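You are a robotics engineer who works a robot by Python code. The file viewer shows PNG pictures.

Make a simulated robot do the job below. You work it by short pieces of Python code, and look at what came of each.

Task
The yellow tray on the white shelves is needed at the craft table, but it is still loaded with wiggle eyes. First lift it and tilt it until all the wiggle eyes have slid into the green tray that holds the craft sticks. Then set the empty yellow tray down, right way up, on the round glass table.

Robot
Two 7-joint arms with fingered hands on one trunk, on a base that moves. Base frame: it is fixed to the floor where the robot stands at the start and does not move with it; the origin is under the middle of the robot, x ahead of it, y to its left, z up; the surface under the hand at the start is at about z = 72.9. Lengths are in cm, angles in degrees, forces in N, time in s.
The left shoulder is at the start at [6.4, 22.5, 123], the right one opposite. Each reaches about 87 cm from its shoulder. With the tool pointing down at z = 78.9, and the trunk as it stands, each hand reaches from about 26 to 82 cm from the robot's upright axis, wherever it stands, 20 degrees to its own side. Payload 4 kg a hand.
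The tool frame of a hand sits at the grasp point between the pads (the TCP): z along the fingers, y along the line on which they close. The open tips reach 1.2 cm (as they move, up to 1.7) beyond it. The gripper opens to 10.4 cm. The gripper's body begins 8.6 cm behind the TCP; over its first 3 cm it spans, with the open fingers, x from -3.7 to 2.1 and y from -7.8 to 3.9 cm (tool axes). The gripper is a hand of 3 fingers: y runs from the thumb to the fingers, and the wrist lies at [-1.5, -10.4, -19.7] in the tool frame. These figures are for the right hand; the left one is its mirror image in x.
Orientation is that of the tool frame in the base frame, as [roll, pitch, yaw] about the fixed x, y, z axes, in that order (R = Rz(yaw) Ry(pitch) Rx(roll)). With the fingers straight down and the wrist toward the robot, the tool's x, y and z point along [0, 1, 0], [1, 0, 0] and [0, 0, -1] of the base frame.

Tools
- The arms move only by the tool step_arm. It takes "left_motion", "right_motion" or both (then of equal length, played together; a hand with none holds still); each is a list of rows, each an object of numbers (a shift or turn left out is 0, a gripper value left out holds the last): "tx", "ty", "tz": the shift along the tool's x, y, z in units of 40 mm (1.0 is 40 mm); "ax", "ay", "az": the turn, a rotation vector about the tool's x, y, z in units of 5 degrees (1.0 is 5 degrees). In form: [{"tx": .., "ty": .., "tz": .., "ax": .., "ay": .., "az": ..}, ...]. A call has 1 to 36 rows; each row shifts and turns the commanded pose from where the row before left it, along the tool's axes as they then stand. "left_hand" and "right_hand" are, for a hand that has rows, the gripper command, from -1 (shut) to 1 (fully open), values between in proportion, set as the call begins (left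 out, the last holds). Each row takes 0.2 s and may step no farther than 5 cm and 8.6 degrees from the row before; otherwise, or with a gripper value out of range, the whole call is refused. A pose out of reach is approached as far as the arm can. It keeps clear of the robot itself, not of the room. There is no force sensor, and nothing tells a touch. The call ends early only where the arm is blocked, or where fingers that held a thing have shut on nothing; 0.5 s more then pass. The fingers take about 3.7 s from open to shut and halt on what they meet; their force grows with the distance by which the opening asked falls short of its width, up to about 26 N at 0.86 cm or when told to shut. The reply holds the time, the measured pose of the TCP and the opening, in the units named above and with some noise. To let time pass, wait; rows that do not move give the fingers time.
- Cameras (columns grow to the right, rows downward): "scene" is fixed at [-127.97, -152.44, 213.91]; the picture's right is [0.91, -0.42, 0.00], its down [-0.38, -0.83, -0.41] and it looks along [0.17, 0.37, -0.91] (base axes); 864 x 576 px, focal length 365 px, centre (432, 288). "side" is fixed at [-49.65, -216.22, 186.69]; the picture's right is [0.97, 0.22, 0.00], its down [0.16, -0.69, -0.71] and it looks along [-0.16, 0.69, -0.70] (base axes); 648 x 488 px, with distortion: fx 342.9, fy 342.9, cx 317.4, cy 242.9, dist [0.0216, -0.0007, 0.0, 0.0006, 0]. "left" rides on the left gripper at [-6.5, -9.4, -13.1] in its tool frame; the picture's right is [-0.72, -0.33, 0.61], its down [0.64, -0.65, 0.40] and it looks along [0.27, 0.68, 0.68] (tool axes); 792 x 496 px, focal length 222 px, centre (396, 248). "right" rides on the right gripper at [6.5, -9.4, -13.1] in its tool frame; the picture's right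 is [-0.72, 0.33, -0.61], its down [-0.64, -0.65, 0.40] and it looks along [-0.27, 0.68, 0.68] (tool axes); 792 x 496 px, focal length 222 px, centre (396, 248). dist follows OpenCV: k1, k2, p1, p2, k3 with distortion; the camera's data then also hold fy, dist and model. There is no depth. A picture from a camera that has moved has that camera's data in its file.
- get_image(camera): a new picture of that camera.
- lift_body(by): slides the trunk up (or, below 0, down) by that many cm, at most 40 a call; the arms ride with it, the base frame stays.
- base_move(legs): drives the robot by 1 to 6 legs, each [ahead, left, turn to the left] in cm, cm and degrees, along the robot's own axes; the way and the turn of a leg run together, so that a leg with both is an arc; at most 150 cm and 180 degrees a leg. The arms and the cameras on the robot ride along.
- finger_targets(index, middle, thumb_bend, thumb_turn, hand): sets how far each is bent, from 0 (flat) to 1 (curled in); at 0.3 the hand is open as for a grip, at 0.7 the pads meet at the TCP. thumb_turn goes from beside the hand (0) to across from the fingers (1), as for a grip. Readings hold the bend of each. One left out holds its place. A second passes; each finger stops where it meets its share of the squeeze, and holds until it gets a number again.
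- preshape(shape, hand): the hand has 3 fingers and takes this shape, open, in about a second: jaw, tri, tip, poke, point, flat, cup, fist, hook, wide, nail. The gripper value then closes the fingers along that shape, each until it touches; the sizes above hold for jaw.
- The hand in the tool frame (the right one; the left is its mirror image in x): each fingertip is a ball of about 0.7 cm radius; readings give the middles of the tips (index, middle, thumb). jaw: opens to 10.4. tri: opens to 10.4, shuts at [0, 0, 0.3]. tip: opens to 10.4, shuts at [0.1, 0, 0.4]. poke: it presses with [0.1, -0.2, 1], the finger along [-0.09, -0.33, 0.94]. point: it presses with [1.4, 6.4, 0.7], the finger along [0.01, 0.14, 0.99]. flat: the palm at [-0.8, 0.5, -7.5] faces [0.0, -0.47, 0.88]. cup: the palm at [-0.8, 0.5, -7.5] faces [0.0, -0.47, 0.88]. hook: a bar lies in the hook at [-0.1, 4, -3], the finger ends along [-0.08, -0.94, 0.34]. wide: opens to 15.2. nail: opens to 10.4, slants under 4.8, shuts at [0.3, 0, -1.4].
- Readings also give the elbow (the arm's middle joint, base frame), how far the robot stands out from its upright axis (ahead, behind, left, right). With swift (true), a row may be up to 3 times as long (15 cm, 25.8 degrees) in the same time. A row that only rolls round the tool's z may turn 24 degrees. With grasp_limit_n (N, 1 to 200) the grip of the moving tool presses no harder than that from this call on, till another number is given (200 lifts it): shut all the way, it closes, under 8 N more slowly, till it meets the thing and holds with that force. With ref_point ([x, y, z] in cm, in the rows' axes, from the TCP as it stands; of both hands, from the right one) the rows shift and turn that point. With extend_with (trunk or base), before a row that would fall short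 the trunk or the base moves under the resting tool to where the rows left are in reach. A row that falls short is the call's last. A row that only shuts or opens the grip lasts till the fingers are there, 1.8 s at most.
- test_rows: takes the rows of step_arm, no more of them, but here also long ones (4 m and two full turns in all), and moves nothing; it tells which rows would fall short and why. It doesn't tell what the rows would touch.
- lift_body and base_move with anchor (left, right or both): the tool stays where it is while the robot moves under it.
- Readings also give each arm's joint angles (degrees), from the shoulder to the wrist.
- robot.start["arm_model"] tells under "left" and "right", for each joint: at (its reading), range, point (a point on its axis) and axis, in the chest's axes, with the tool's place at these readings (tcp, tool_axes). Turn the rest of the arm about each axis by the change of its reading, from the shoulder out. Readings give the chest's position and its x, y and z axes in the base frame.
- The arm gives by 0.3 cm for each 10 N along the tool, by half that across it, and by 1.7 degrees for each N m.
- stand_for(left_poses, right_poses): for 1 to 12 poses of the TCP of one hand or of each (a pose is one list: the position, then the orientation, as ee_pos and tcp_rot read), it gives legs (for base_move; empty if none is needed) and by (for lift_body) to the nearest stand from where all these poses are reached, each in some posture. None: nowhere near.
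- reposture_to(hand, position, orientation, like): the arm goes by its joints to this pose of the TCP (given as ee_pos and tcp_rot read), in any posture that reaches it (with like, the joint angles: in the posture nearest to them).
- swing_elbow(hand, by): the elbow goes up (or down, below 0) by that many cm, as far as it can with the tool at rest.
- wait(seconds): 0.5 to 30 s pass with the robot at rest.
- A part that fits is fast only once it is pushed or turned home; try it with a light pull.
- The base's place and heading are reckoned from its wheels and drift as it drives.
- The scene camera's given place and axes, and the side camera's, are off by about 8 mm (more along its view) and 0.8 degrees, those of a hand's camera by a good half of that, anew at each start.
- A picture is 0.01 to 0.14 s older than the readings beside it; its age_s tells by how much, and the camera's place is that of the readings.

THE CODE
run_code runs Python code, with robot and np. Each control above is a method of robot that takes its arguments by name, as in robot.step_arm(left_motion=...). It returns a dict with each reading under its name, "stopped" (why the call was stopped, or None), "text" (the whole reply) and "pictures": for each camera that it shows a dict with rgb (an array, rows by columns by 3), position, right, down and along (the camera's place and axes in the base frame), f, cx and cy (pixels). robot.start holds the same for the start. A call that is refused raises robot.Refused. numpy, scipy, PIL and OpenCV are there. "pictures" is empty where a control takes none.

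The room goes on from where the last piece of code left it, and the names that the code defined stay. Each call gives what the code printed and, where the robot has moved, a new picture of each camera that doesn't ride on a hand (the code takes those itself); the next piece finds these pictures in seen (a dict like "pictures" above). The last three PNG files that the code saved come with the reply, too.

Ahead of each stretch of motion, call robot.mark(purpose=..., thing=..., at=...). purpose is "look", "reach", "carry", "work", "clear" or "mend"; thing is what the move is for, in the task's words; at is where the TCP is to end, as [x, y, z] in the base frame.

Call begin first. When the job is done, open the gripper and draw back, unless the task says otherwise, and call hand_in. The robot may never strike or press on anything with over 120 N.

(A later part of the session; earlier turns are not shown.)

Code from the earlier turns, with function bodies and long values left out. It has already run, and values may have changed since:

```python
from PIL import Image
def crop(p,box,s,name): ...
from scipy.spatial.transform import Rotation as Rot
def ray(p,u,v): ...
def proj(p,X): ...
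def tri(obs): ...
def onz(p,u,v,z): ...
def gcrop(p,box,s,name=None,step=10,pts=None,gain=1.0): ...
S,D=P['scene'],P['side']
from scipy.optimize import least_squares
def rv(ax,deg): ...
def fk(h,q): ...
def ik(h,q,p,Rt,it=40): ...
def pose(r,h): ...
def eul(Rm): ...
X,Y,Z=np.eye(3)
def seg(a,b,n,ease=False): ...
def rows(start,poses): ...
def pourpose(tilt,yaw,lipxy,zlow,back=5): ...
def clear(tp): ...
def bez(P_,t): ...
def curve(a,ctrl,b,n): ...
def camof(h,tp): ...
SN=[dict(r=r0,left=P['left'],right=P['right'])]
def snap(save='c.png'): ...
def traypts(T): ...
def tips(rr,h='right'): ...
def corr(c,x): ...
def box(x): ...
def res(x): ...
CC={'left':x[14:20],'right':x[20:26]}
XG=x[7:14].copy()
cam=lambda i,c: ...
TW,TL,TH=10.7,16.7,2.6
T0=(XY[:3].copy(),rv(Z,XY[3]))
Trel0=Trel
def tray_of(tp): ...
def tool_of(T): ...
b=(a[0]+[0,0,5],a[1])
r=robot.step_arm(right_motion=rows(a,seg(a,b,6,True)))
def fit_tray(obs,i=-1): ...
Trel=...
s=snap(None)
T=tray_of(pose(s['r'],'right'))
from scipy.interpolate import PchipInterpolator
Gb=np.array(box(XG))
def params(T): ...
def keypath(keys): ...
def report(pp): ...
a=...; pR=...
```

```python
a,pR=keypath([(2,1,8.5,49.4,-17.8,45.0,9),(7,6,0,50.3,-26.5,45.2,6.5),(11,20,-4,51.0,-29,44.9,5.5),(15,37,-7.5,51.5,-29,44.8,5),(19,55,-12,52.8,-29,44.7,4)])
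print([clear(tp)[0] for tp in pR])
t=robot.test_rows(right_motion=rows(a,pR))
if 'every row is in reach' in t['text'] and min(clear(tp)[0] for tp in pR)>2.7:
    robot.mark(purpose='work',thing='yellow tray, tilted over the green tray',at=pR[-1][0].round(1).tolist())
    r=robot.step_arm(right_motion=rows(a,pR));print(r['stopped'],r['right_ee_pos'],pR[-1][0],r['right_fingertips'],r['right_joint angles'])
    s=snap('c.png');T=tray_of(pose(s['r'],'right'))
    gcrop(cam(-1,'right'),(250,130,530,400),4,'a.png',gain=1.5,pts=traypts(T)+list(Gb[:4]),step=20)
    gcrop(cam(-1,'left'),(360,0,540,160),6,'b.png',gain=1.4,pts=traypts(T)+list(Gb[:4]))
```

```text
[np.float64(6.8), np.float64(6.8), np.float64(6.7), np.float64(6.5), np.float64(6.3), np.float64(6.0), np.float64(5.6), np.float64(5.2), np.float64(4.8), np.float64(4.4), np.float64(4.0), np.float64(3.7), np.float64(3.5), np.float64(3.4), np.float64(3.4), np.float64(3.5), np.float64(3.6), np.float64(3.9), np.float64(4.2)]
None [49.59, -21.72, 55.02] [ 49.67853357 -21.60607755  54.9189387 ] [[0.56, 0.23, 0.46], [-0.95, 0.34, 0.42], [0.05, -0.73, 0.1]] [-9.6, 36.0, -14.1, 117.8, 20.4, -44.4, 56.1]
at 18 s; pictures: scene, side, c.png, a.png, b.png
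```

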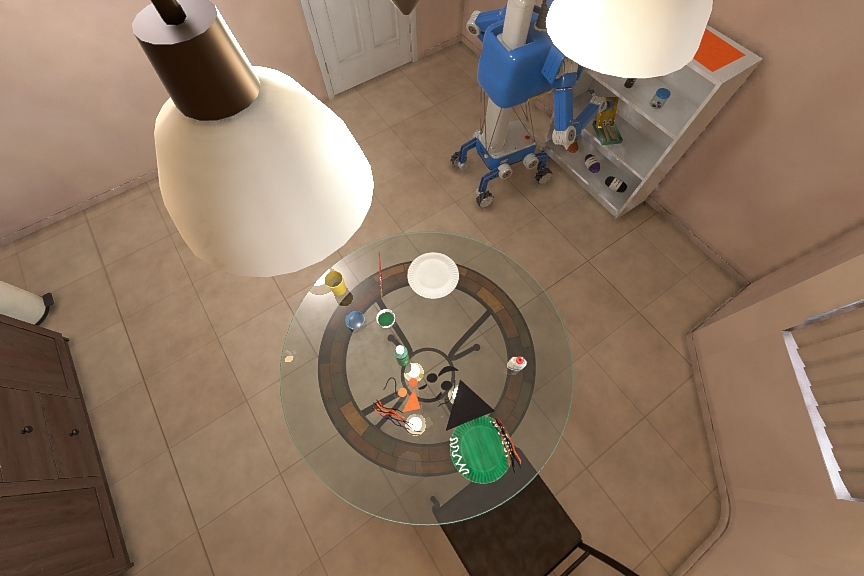

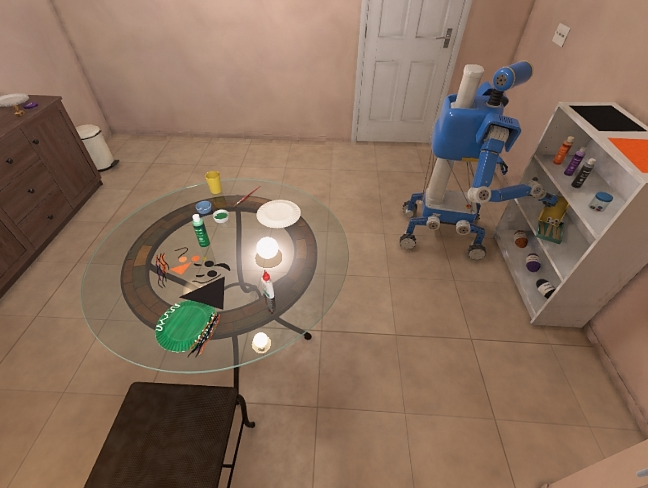

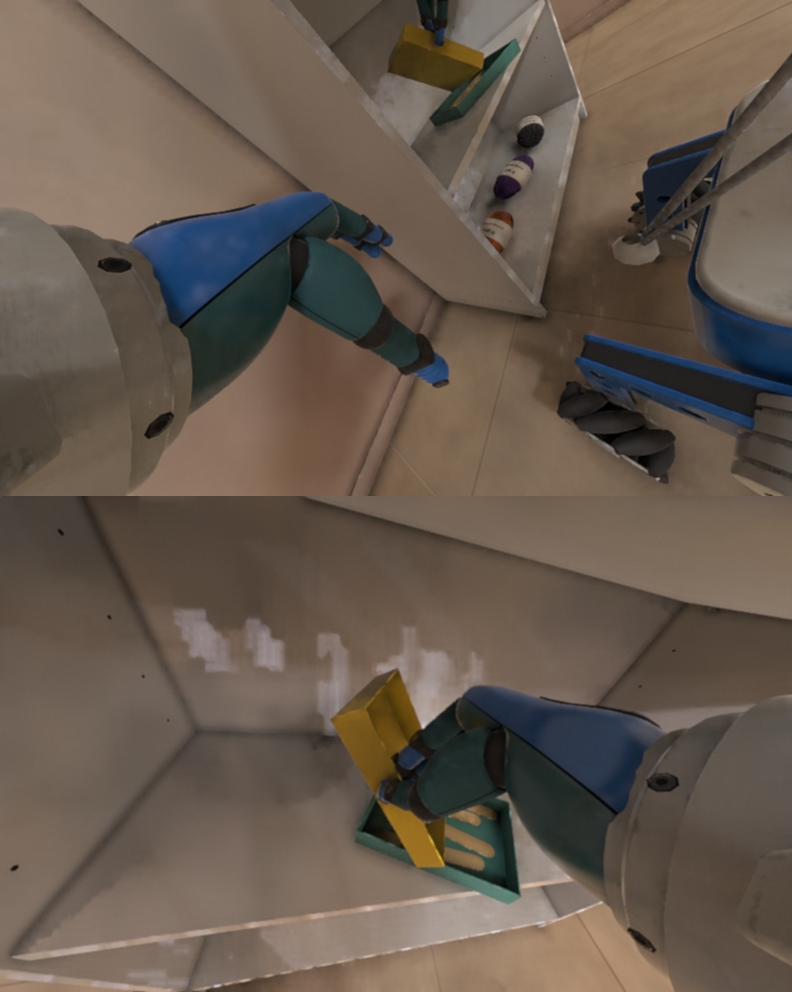

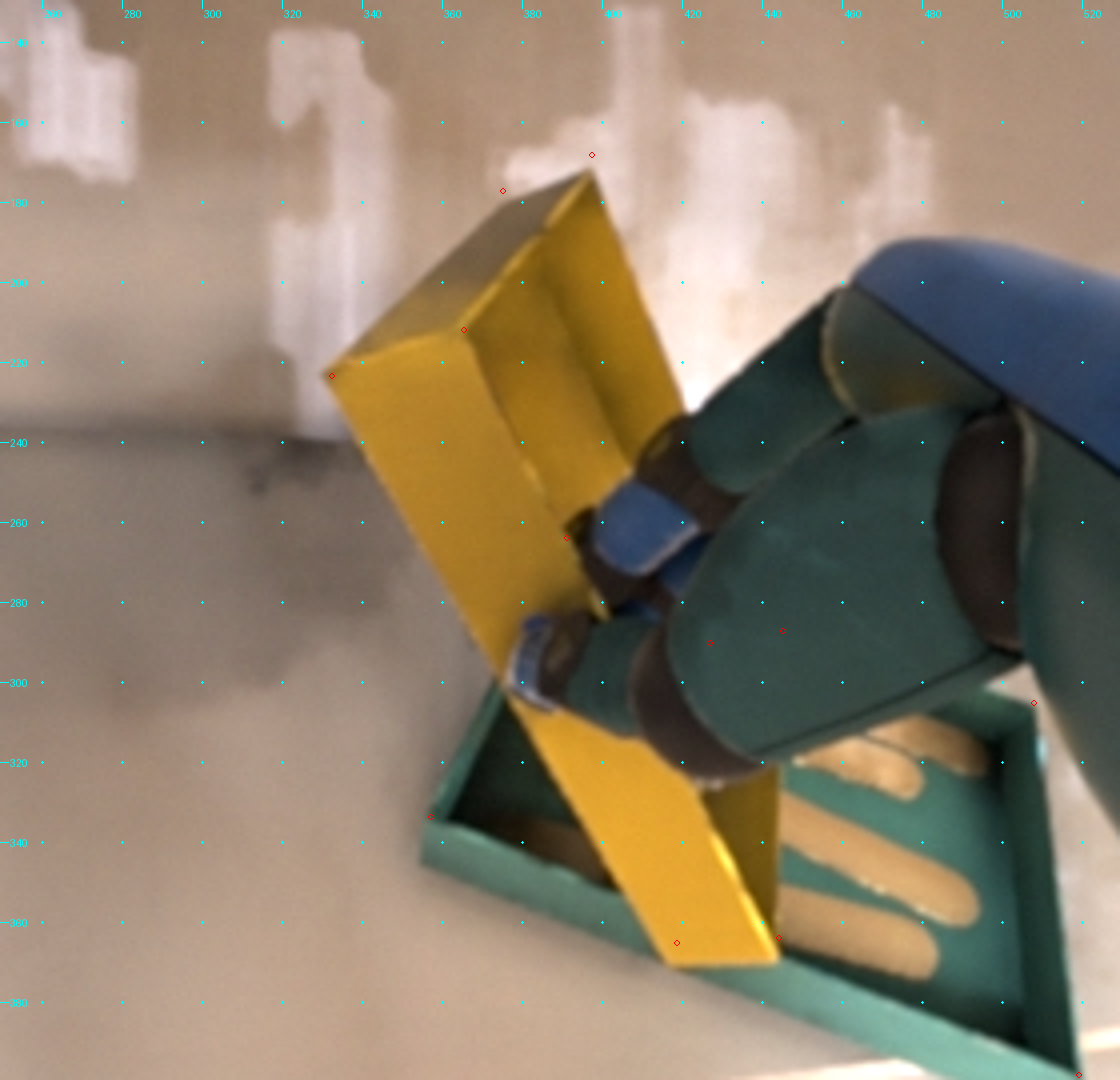

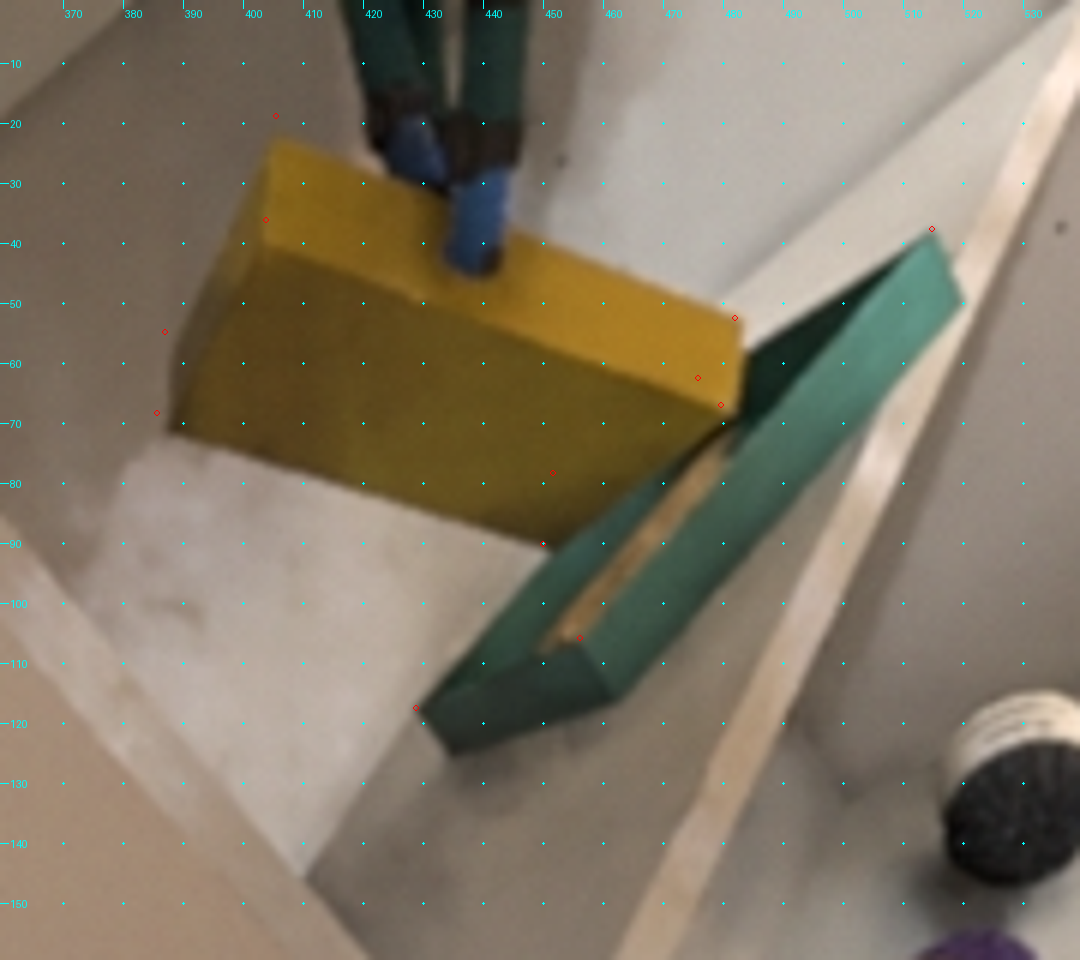

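```python
Trel=fit_tray([('right',0,397.3,171.7),('right',3,365,212),('right',7,330,222.3),('right',2,444.5,369.7),('right',6,416.5,371.3),('right',4,377,180),('left',2,483.7,53),('left',6,482,68.3),('left',3,405,22),('left',7,403.3,39.3),('left',4,387,71.3),('left',5,451.5,91.3)])
for i in range(4):
    x=robot.get_image(camera='right');print(x['time_s'],x['right_ee_pos'],x['right_tcp_rot'],x['pictures']['right']['position'],x['pictures']['right']['along'])
T=tray_of(pose(s['r'],'right'));print([(T[1].T@(t-T[0])).round(2) for t in tips(s['r'])])
def avg(c,n=8):
    ps=[robot.get_image(camera=c)['pictures'][c] for _ in range(n)];d=dict(ps[0]);d['rgb']=np.mean([p['rgb'] for p in ps],0).astype(np.uint8)
    for k in('position','right','down','along'):d[k]=np.mean([p[k] for p in ps],0)
    return d
a_=gcrop(avg('scene'),(565,85,650,155),9,gain=1.6);b_=gcrop(avg('side'),(510,185,595,255),9,gain=1.6)
Image.fromarray(np.vstack([np.array(a_),np.array(b_)])).save('a.png')
RG=rv(Z,XG[3]);lip=(XG[:3]+RG@[0,2.3,0])[:2];print(lip)
a,pR=keypath([(6,82,-17,lip[0]-.1,lip[1],44.3,2),(11,100,-17.3,*lip,44.2,1),(21,130,-17.3,*lip,44.2,1)])
report(pR);print(robot.test_rows(right_motion=rows(a,pR))['text'])
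```

```text
in hand [ 0.56 11.18 -7.48 -0.    0.02 -0.14] rms 0.93 tray [ 54.37 -22.37  51.7 ] [ 54.9   6.  -13.5] zmin 44.35
Traceback (most recent call last):
  File "code18", line 4, in <module>
    x=robot.get_image(camera='right');print(x['time_s'],x['right_ee_pos'],x['right_tcp_rot'],x['pictures']['right']['position'],x['pictures']['right']['along'])
                                            ~^^^^^^^^^^
KeyError: 'time_s'
at 18 s; pictures: none, as the robot has not moved
```

```python
def Bc(c): return np.array([c['right'],c['down'],c['along']]).T
# camera in tool frame, from the pictures that follow moves
rel=[(pose(d['r'],'right')[1].T@(d['right']['position']-pose(d['r'],'right')[0]),pose(d['r'],'right')[1].T@Bc(d['right'])) for d in SN]
print(np.array([x[0] for x in rel]).round(2))
cp=np.mean([x[0] for x in rel],0);cR=Rot.from_matrix([x[1] for x in rel]).mean().as_matrix()
def toolcam(c):
    Rm=Rot.from_matrix(Bc(c)@cR.T).as_matrix();return c['position']-Rm@cp,Rm
for i in range(4):
    x=robot.get_image(camera='right');tp=toolcam(x['pictures']['right']);print(tp[0].round(2),eul(tp[1]).round(1))
print(x.keys(),x['text'],r['right_ee_pos'],r['right_tcp_rot'])
T=tray_of(pose(s['r'],'right'));print([(T[1].T@(t-T[0])).round(2) for t in tips(s['r'])])
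def avg(c,n=8):
    ps=[robot.get_image(camera=c)['pictures'][c] for _ in range(n)];d=dict(ps[0]);d['rgb']=np.mean([p['rgb'] for p in ps],0).astype(np.uint8)
    for k in('position','right','down','along'):d[k]=np.mean([p[k] for p in ps],0)
    return d
a_=gcrop(avg('scene',3),(565,85,650,155),9,gain=1.6);b_=gcrop(avg('side',3),(510,185,595,255),9,gain=1.6)
Image.fromarray(np.vstack([np.array(a_),np.array(b_)])).save('a.png')
gcrop(corr(x['pictures']['right'],CC['right']),(250,130,530,400),4,'b.png',gain=1.5,pts=traypts(T)+list(Gb[:4]),step=20)
RG=rv(Z,XG[3]);lip=(XG[:3]+RG@[0,2.3,0])[:2];print(lip)
a,pR=keypath([(6,82,-17,lip[0]-.1,lip[1],44.4,2),(11,100,-17.3,*lip,44.3,1),(21,130,-17.3,*lip,44.3,1)])
report(pR);print(robot.test_rows(right_motion=rows(a,pR))['text'])
```

```text
[[  6.56  -9.53 -13.06]
 [  6.42  -9.32 -13.07]
 [  6.63  -9.34 -13.11]
 [  6.53  -9.25 -13.06]
 [  6.61  -9.45 -13.02]
 [  6.61  -9.45 -13.02]
 [  6.61  -9.45 -13.02]
 [  6.36  -9.31 -13.  ]
 [  6.36  -9.31 -13.  ]
 [  6.51  -9.43 -12.88]]
[ 49.56 -21.67  54.87] [172.4 -31.9  75.7]
[ 49.56 -21.67  54.87] [172.4 -31.9  75.7]
[ 49.56 -21.67  54.87] [172.4 -31.9  75.7]
[ 49.56 -21.67  54.87] [172.4 -31.9  75.7]
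dict_keys(['stopped', 'text', 'taken', 'pictures']) taken [49.59, -21.72, 55.02] [172.3, -31.9, 75.8]
[array([-4.82,  2.39,  1.42]), array([-4.65,  1.03,  2.07]), array([-5.81,  1.93,  1.76])]
[ 55.63973659 -27.97005374]
[ 59.8 -14.3  53.  -28.7  44.4   5.1] [ 50.3 -22.1  55.2] [ 4.2 12.8 21.7] [-11.  36. -13. 116.  24. -39.  56.] 0.0
[ 64.6 -15.1  53.8 -28.5  44.4   4.3] [ 50.8 -22.5  55.4] [ 4.3 12.7 22.9] [-11.  36. -12. 114.  27. -33.  57.] 0.0
[ 69.2 -15.8  54.5 -28.3  44.4   3.5] [ 51.3 -23.   55.4] [ 4.6 12.5 24. ] [-12.  36. -12. 112.  31. -28.  57.] 0.0
[ 73.6 -16.4  55.  -28.1  44.4   2.9] [ 51.6 -23.5  55.4] [ 5.1 12.3 25.2] [-12.  38. -12. 109.  35. -22.  56.] 0.0
[ 77.9 -16.8  55.4 -28.   44.4   2.4] [ 51.7 -24.   55.4] [ 5.8 12.  26.5] [-12.  40. -14. 107.  40. -15.  56.] 0.0
[ 82.  -17.   55.5 -28.   44.4   2. ] [ 51.6 -24.6  55.3] [ 6.6 11.6 27.8] [-12.  43. -17. 104.  45.  -8.  57.] 0.0
[ 85.9 -17.1  55.6 -28.   44.4   1.7] [ 51.4 -25.3  55.2] [ 7.5 11.2 29.1] [-11.  47. -21. 102.  49.  -0.  58.] 0.0
[ 89.6 -17.2  55.6 -28.   44.4   1.4] [ 51.2 -25.9  55. ] [ 8.4 10.8 30.3] [ -9.  51. -26. 100.  52.   8.  61.] 0.0
[ 93.2 -17.2  55.6 -28.   44.3   1.2] [ 50.9 -26.5  54.9] [ 9.3 10.5 31. ] [ -8.  54. -30.  97.  53.  15.  66.] 0.0
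[ 96.7 -17.3  55.6 -28.   44.3   1.1] [ 50.7 -27.1  54.9] [10.1 10.1 31.6] [ -6.  56. -34.  95.  53.  21.  70.] 0.0
[100.  -17.3  55.6 -28.   44.3   1. ] [ 50.6 -27.7  54.8] [10.8  9.5 32.1] [ -5.  57. -37.  92.  52.  26.  75.] 0.0
[103.3 -17.3  55.6 -28.   44.3   1. ] [ 50.4 -28.2  54.7] [11.6  8.9 32.7] [ -3.  57. -40.  90.  51.  31.  79.] 0.0
[106.5 -17.3  55.6 -28.   44.3   1. ] [ 50.2 -28.8  54.6] [12.4  8.3 33.2] [ -2.  57. -42.  87.  50.  35.  83.] 0.0
[109.7 -17.3  55.6 -28.   44.3   1. ] [ 50.  -29.3  54.4] [13.1  7.7 33.7] [ -1.  56. -43.  84.  49.  39.  87.] 0.0
[112.8 -17.3  55.6 -28.   44.3   1. ] [ 49.9 -29.8  54.3] [13.9  7.1 34.2] [ -1.  55. -45.  81.  49.  43.  90.] 0.0
[115.9 -17.3  55.6 -28.   44.3   1. ] [ 49.7 -30.3  54.1] [14.7  6.5 34.7] [  0.  54. -46.  78.  48.  47.  94.] 0.0
[118.9 -17.3  55.6 -28.   44.3   1. ] [ 49.6 -30.8  53.8] [15.4  5.9 35.1] [  1.  53. -47.  75.  47.  50.  97.] 0.0
[121.8 -17.3  55.6 -28.   44.3   1. ] [ 49.4 -31.2  53.6] [15.8  5.3 35.5] [  2.  52. -48.  72.  47.  54. 100.] 0.0
[124.6 -17.3  55.6 -28.   44.3   1. ] [ 49.3 -31.6  53.3] [16.3  4.7 35.9] [  3.  50. -49.  69.  46.  57. 103.] 0.0
[127.4 -17.3  55.6 -28.   44.3   1. ] [ 49.2 -32.   53.1] [16.8  4.1 36.2] [  3.  49. -49.  66.  46.  60. 106.] 0.0
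[130.  -17.3  55.6 -28.   44.3   1. ] [ 49.  -32.4  52.8] [17.3  3.5 36.5] [  4.  47. -50.  62.  46.  63. 109.] 0.0
every row is in reach
right fingertips at the last pose, as now bent (base frame): [[49.6, -32.3, 53.4], [49.7, -31.9, 51.9], [48.6, -31.7, 52.9]]
at 18 s; pictures: scene, side, a.png, b.png
```

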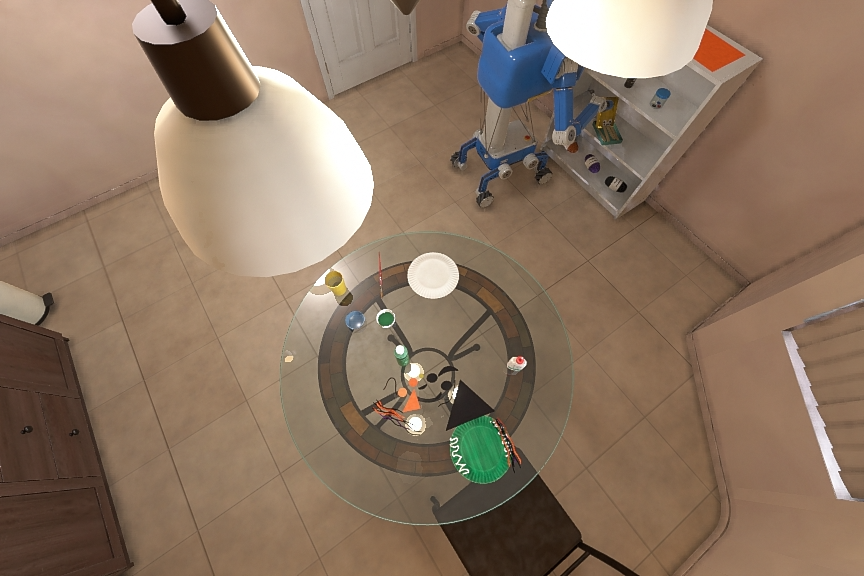

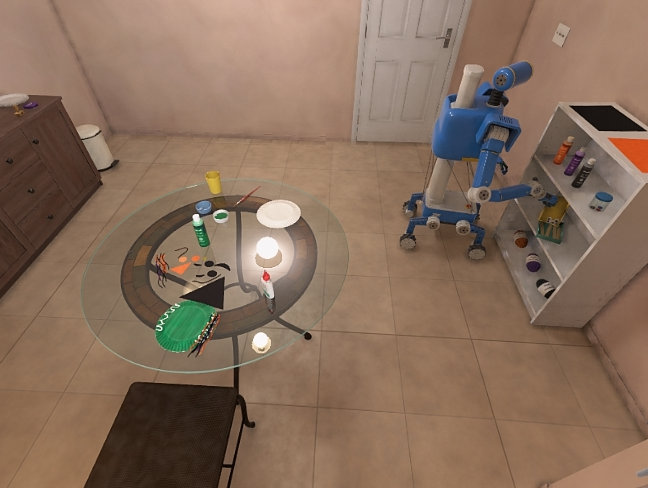

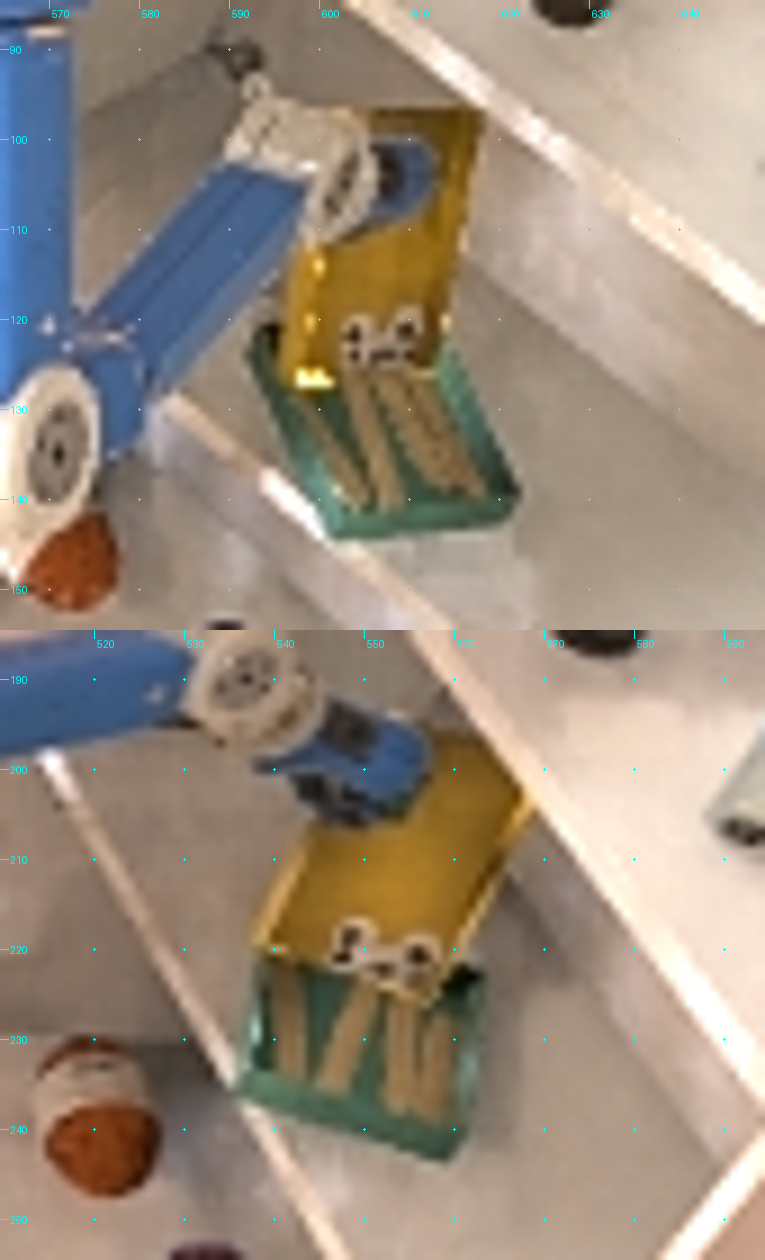

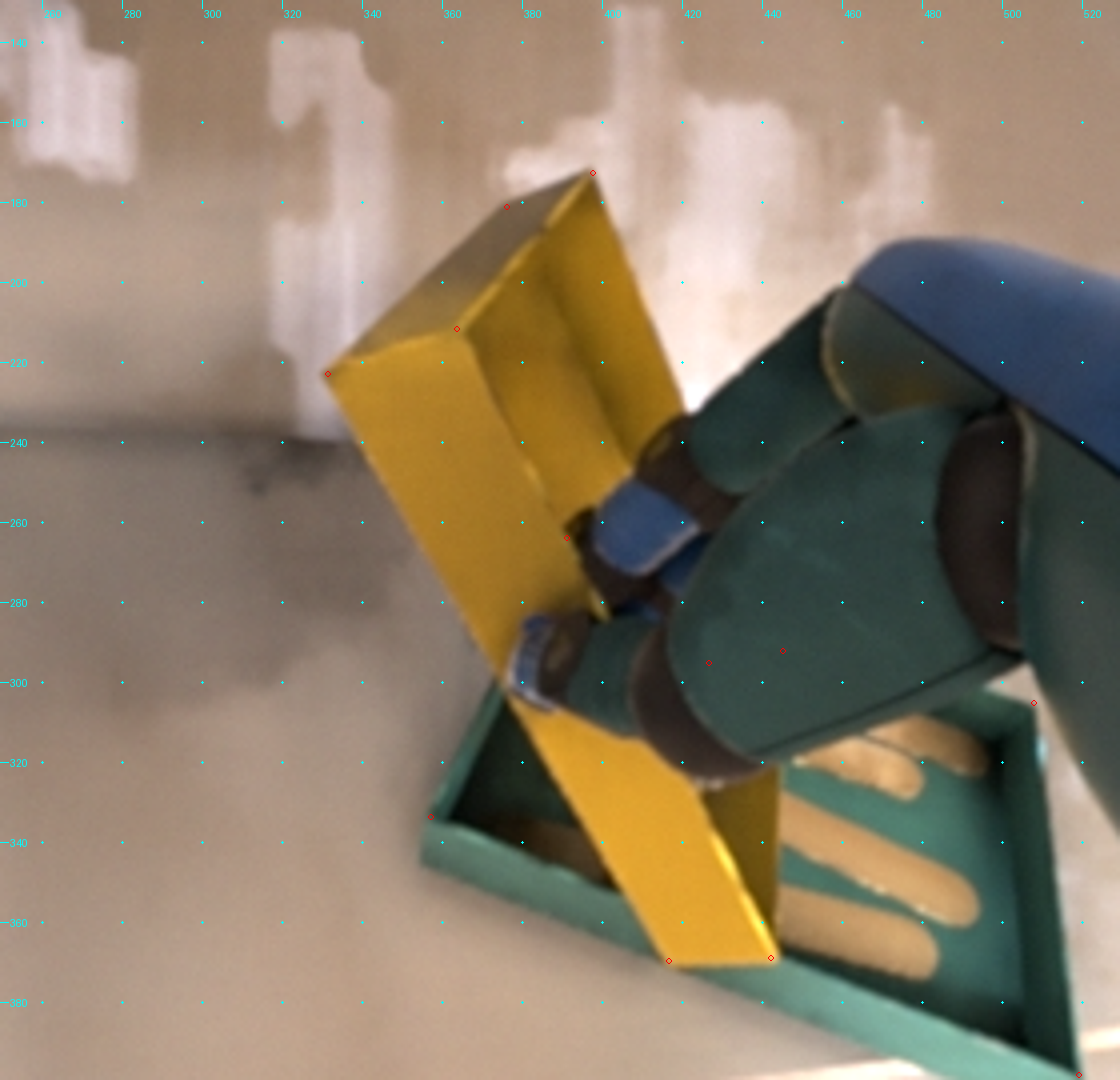

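```python
lip=(XG[:3]+RG@[-.6,2.5,0])[:2]
a,pR=keypath([(6,80,-17,lip[0]-.1,lip[1],44.4,2.5),(12,100,-17.5,*lip,44.3,1.5),(22,130,-17.5,*lip,44.3,1.5)])
t=robot.test_rows(right_motion=rows(a,pR));print(t['text'],np.min([clear(tp) for tp in pR],0))
def look():
    global s,T
    s=snap(None);T=tray_of(pose(s['r'],'right'))
    gcrop(cam(-1,'right'),(270,150,570,440),4,'a.png',gain=1.5,pts=traypts(T)+list(Gb[:4]),step=20)
    gcrop(cam(-1,'left'),(360,0,540,160),6,'b.png',gain=1.4,pts=traypts(T)+list(Gb[:4]))
    a_=gcrop(avg('scene',3),(565,85,650,155),9,gain=1.6);b_=gcrop(avg('side',3),(510,185,595,255),9,gain=1.6)
    Image.fromarray(np.vstack([np.array(a_),np.array(b_)])).save('c.png')
if 'every row is in reach' in t['text']:
    robot.mark(purpose='work',thing='yellow tray, pouring the wiggle eyes into the green tray',at=pR[-1][0].round(1).tolist())
    r=robot.step_arm(right_motion=rows(a,pR));print(r['text'],pR[-1][0])
    look()
```

```text
every row is in reach
right fingertips at the last pose, as now bent (base frame): [[49.1, -31.9, 53.5], [49.3, -31.5, 52.0], [48.2, -31.4, 53.0]] [ 4.2  3.7 21.5]
time_s: 23.2
left_ee_pos: [29.01, 22.07, 46.98]
left_tcp_rot: [163.9, 0.1, 57.3]
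left_finger_gap: 10.36
left_shape: jaw
left_bend: [0.3, 0.3, 0.3, 0.97]
left_fingertips: [[-0.54, 5.75, 0.2], [1.1, 5.87, 0.41], [0.0, -5.88, 0.24]]
left_joint angles: [-28.9, 63.3, -34.8, 124.5, -22.0, -12.9, 55.9]
left_elbow: [-3.31, 49.69, 80.84]
right_ee_pos: [48.74, -31.89, 52.77]
right_tcp_rot: [-10.0, -73.3, -111.3]
right_finger_gap: 0.0
right_shape: jaw
right_bend: [0.7, 0.72, 0.69, 1.0]
right_fingertips: [[0.58, 0.3, 0.41], [-1.34, 0.06, 0.33], [0.05, -0.73, 0.1]]
right_joint angles: [2.5, 47.1, -47.7, 64.6, 44.7, 60.8, 107.9]
right_elbow: [10.35, -44.38, 71.75]
right joints allow a turn about the tool's z of: [60.0, -40.0]
trunk travel left (down, up): [-36.5, 57.5]
robot x, y, heading: [-0.31, 0.32, -0.1]
stands out: [51.5, 30.5, 57.8, 52.1]
chest position: [0.24, -0.04, 94.91]
chest axes: [[1.0, 0.0, -0.001], [0.0, 1.0, 0.0002], [0.001, -0.0002, 1.0]] [ 48.58196106 -32.04834522  52.88970488]
at 23 s; pictures: scene, side, a.png, b.png, c.png
```

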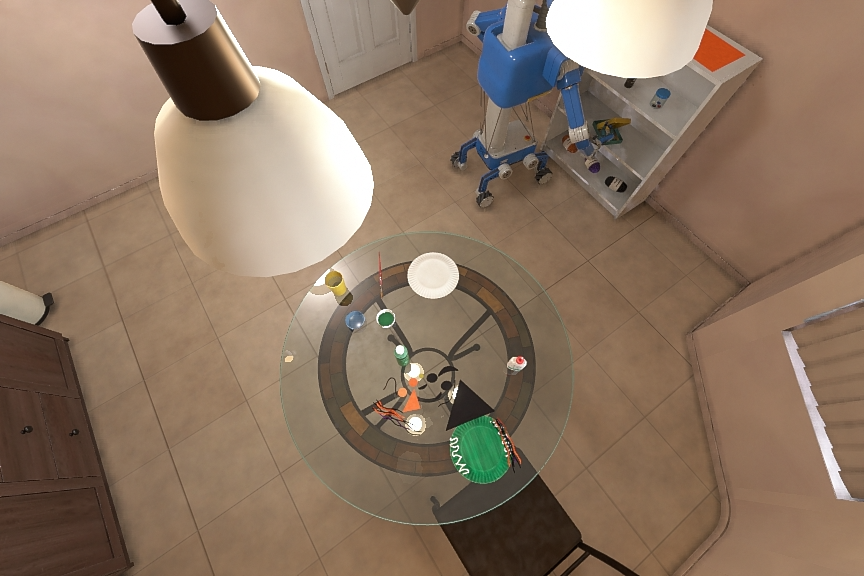

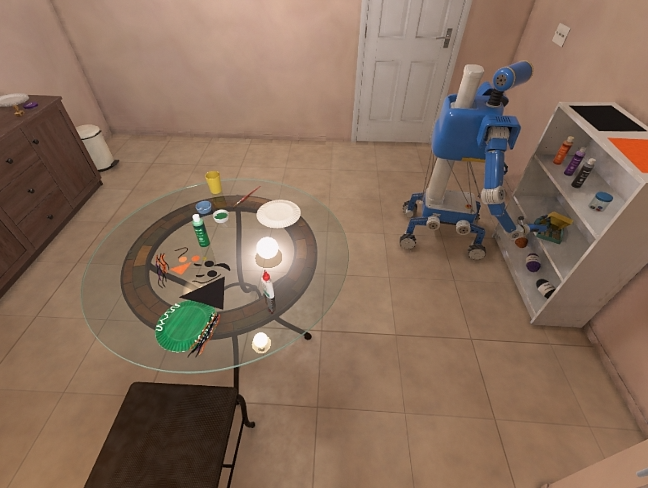

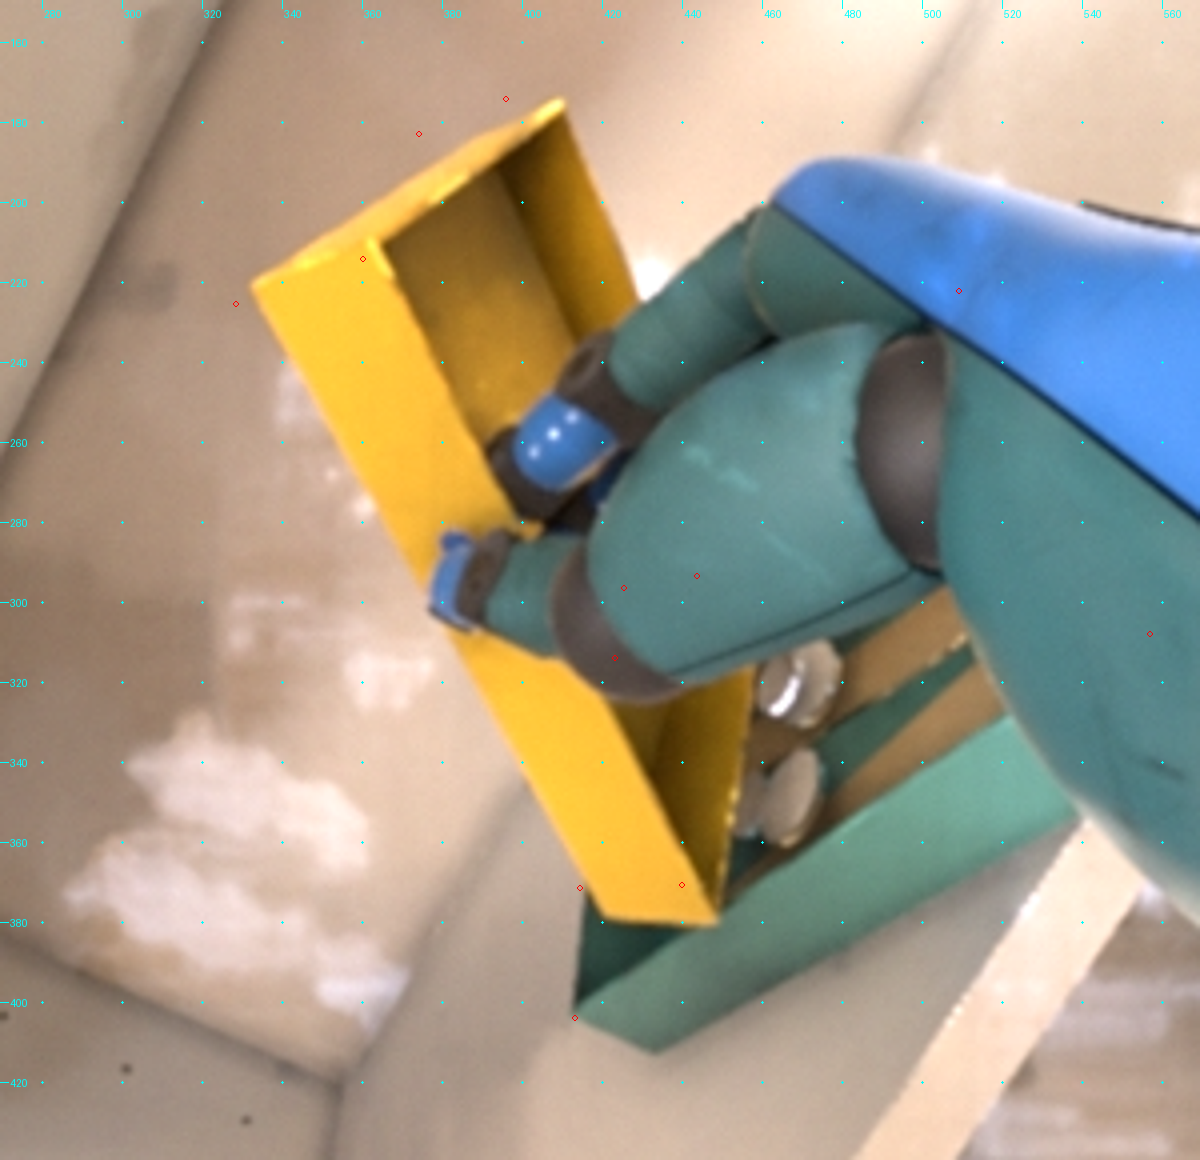

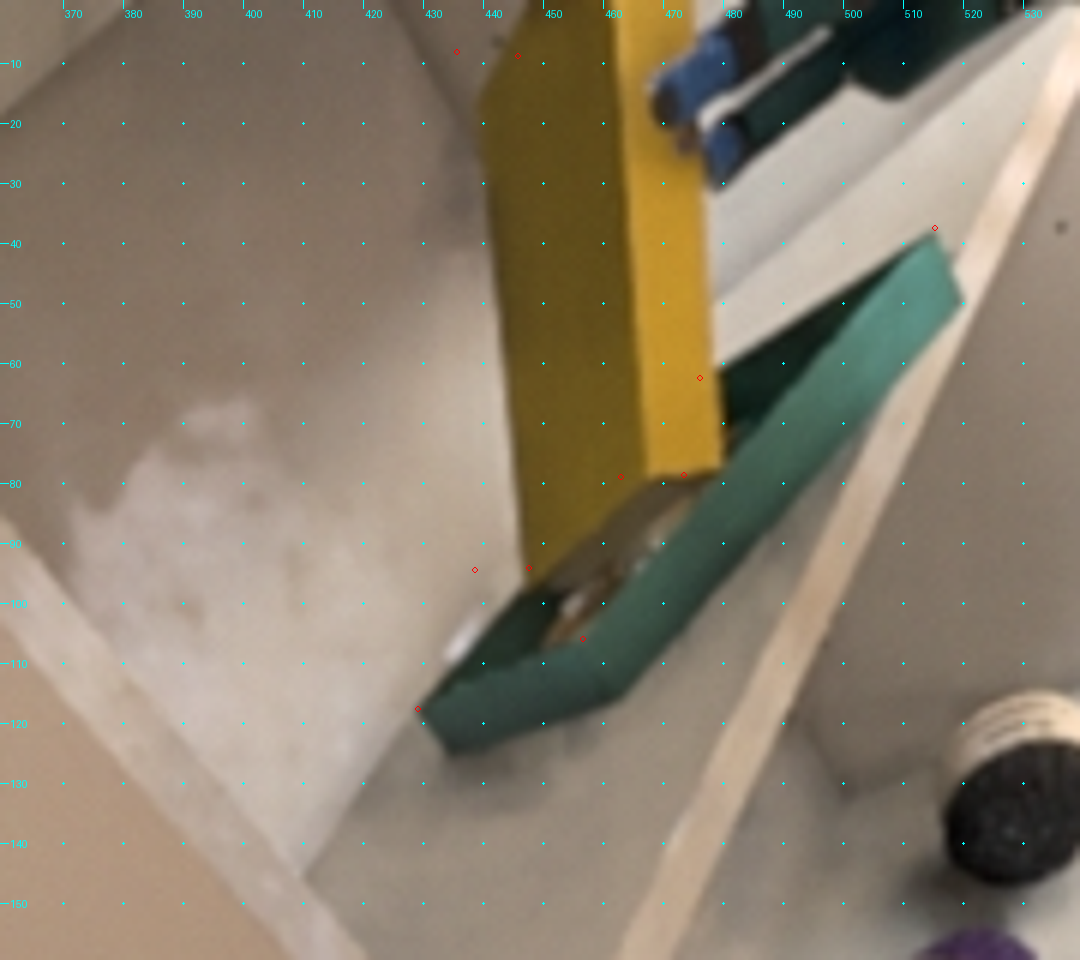

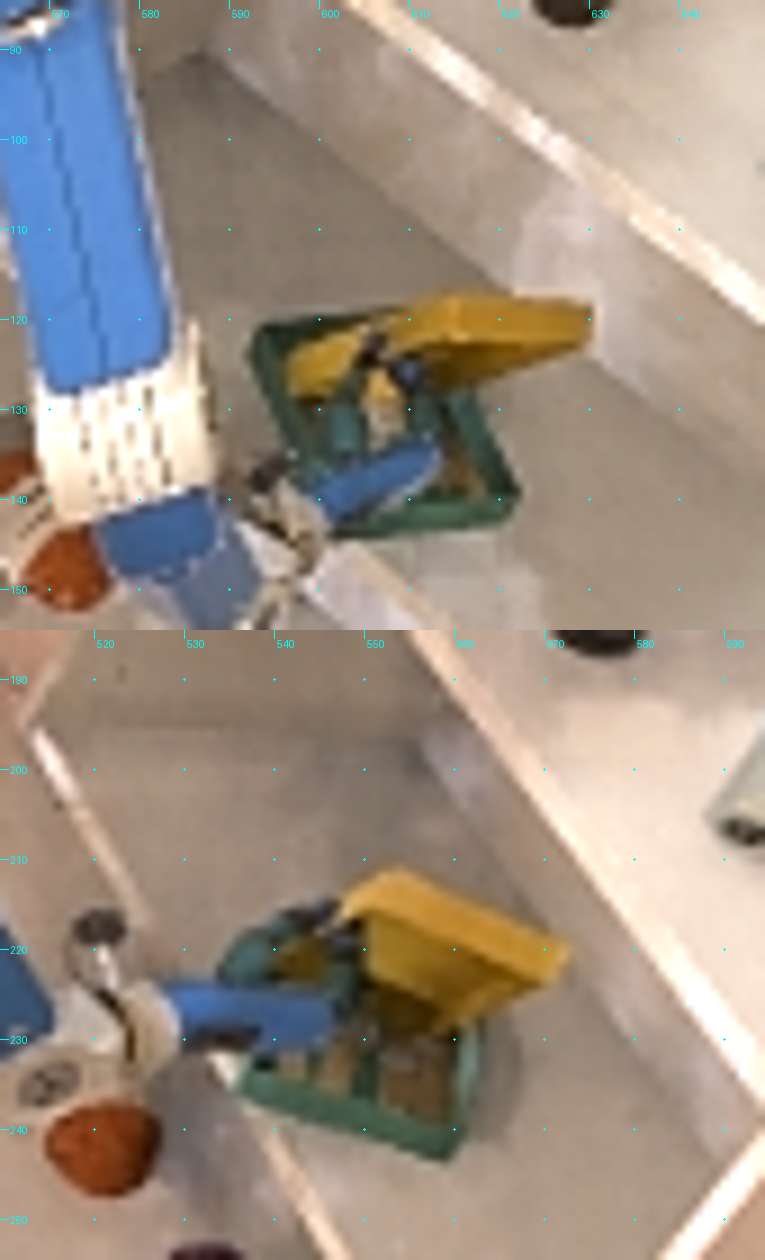

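```python
Trel_55=Trel
Trel=fit_tray([('right',0,410,174),('right',3,363,208.7),('right',7,332.3,220.5),('right',2,449.3,381),('right',6,420.5,379.5),('left',2,480.3,77.3),('left',6,467.3,78.8),('left',4,438.8,17),('left',5,447,97)])
T=tray_of(pose(s['r'],'right'));print([(T[1].T@(t-T[0])).round(2) for t in tips(s['r'])])
print([(RG.T@(p-XG[:3])).round(1) for p in traypts(T)])
print(onz(cam(-1,'left'),436,106,41.2),proj(D,onz(cam(-1,'left'),436,106,41.2)),proj(S,onz(cam(-1,'left'),436,106,41.2)))
gcrop(corr(avg('right',4),CC['right']),(270,150,570,440),4,'a.png',gain=1.5,pts=traypts(T)+list(Gb[:4]),step=20)
gcrop(corr(avg('left',4),CC['left']),(410,0,530,130),9,'b.png',gain=1.6)
gcrop(avg('side',8),(525,200,585,250),18,'c.png',gain=2.2)
```

```text
in hand [ -3.36   5.11 -12.14   0.08   0.11   0.22] rms 1.11 tray [ 54.23 -31.23  51.38] [126.5   9.3 -19.4] zmin 42.36
[array([-4.85,  2.39,  1.08]), array([-4.78,  0.58,  1.77]), array([-5.82,  1.78,  1.45])]
[array([ 5.5, -8.5, 14.6]), array([3.7, 1.5, 1.4]), array([-6.9,  1.9,  3.1]), array([-5.1, -8.1, 16.3]), array([ 5.8, -6.4, 16.1]), array([4. , 3.6, 2.9]), array([-6.6,  4. ,  4.6]), array([-4.8, -6. , 17.9])]
[ 73.73800412 -37.51995635  41.2       ] [587.00580592 243.46246553] [640.67157538 131.59438997]
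at 23 s; pictures: a.png, b.png, c.png
```

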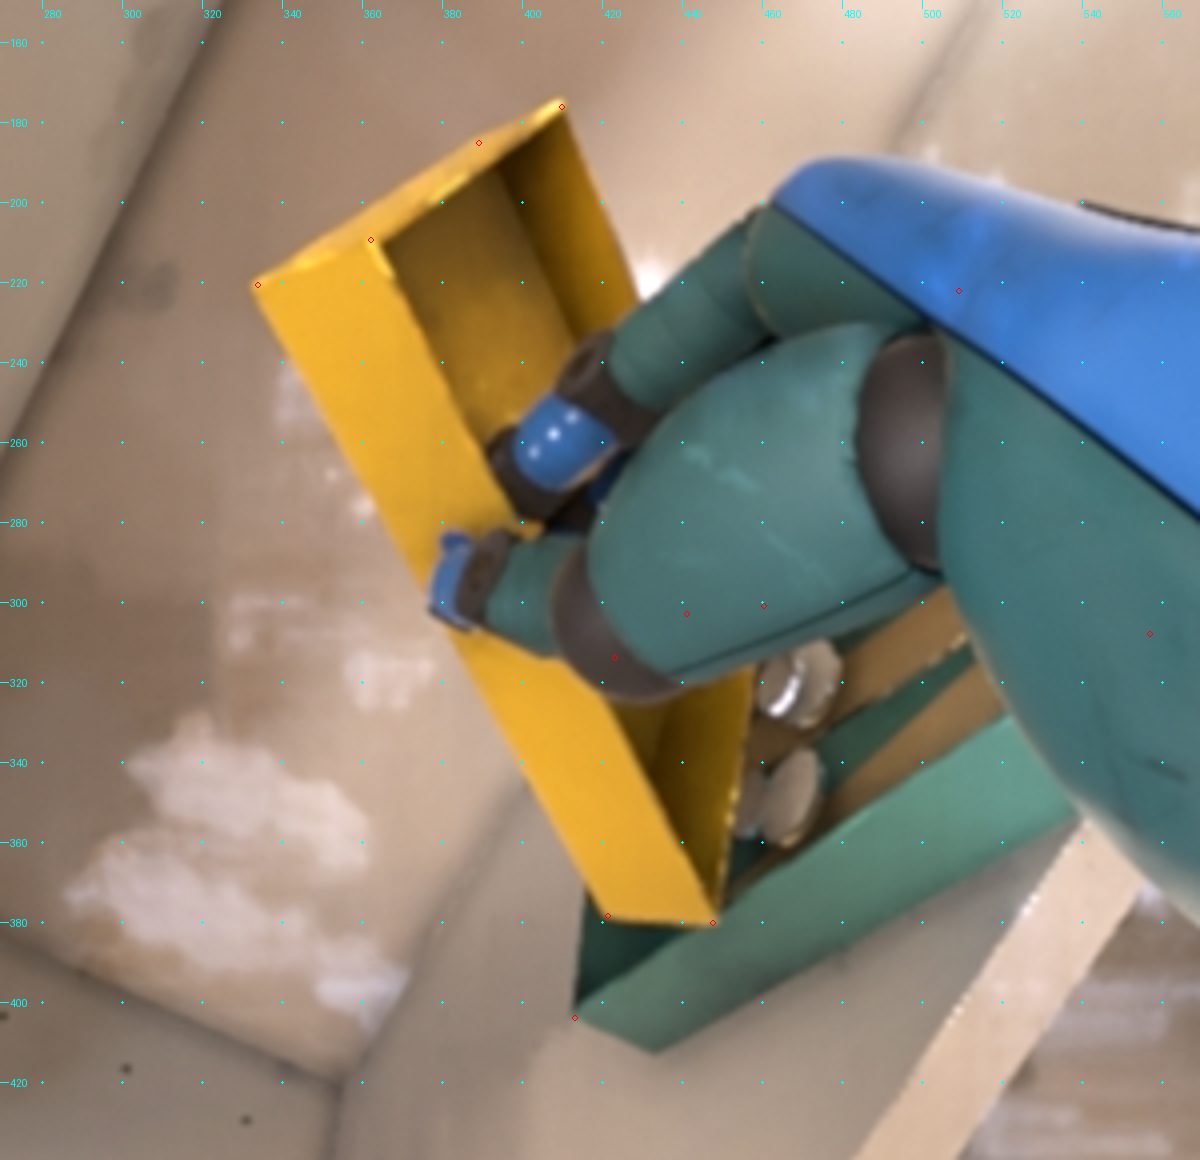

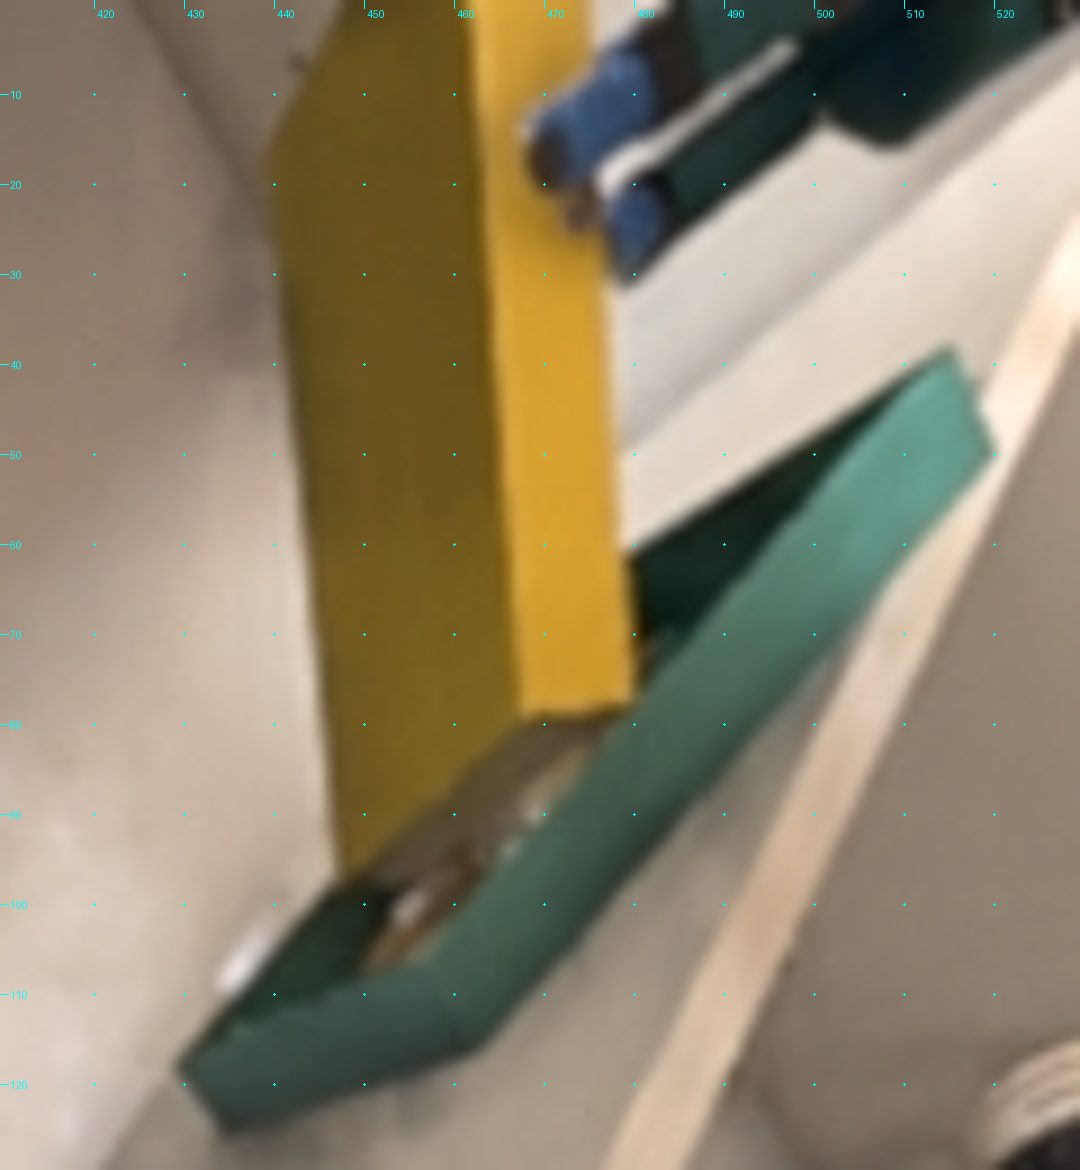

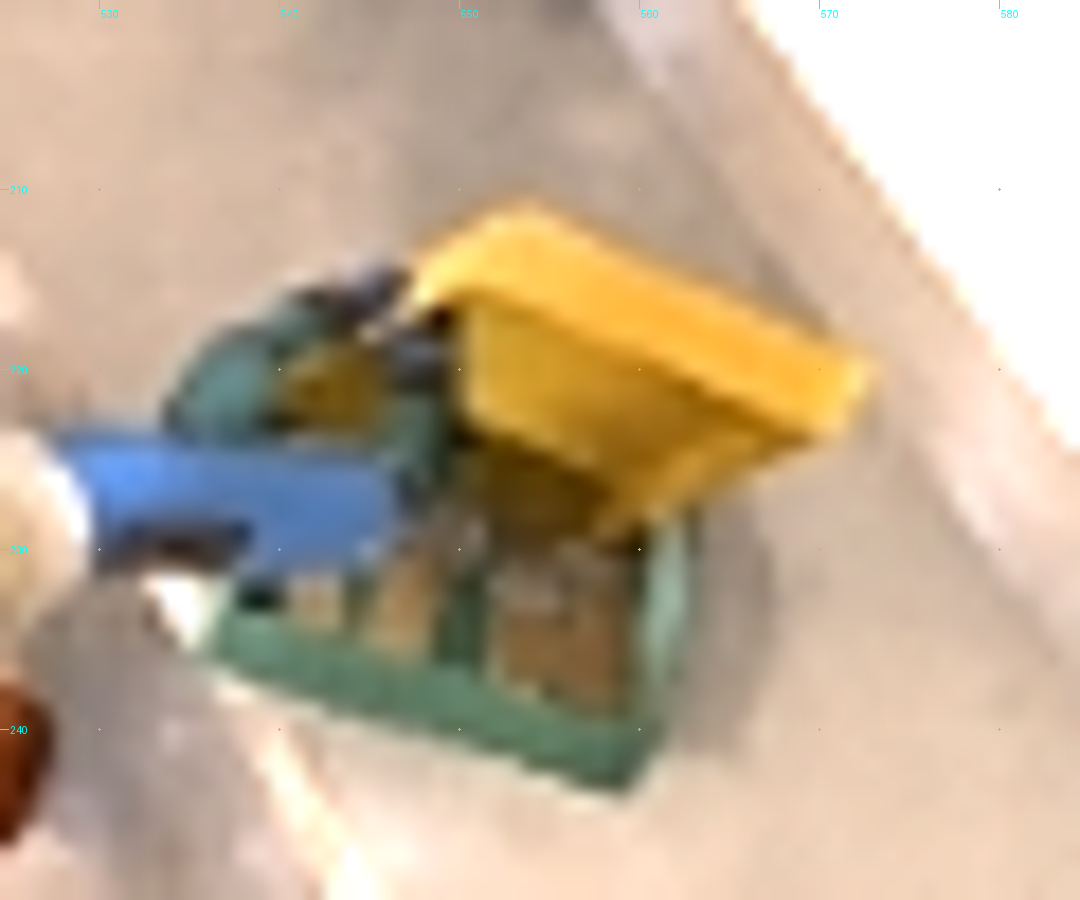

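```python
sd=avg('side',8);sc=avg('scene',8)
pt=[onz(cam(-1,'left'),436,106,41.2)]
Image.fromarray(np.hstack([np.array(gcrop(D,(530,205,605,290),9,gain=1.6,pts=pt)),np.array(gcrop(sd,(530,205,605,290),9,gain=1.6,pts=pt))])).save('a.png')
Image.fromarray(np.hstack([np.array(gcrop(S,(590,100,665,180),9,gain=1.6,pts=pt)),np.array(gcrop(sc,(590,100,665,180),9,gain=1.6,pts=pt))])).save('b.png')
Image.fromarray(np.vstack([s['left']['rgb'],s['right']['rgb']])).save('c.png')
```

```text
at 23 s; pictures: a.png, b.png, c.png
```

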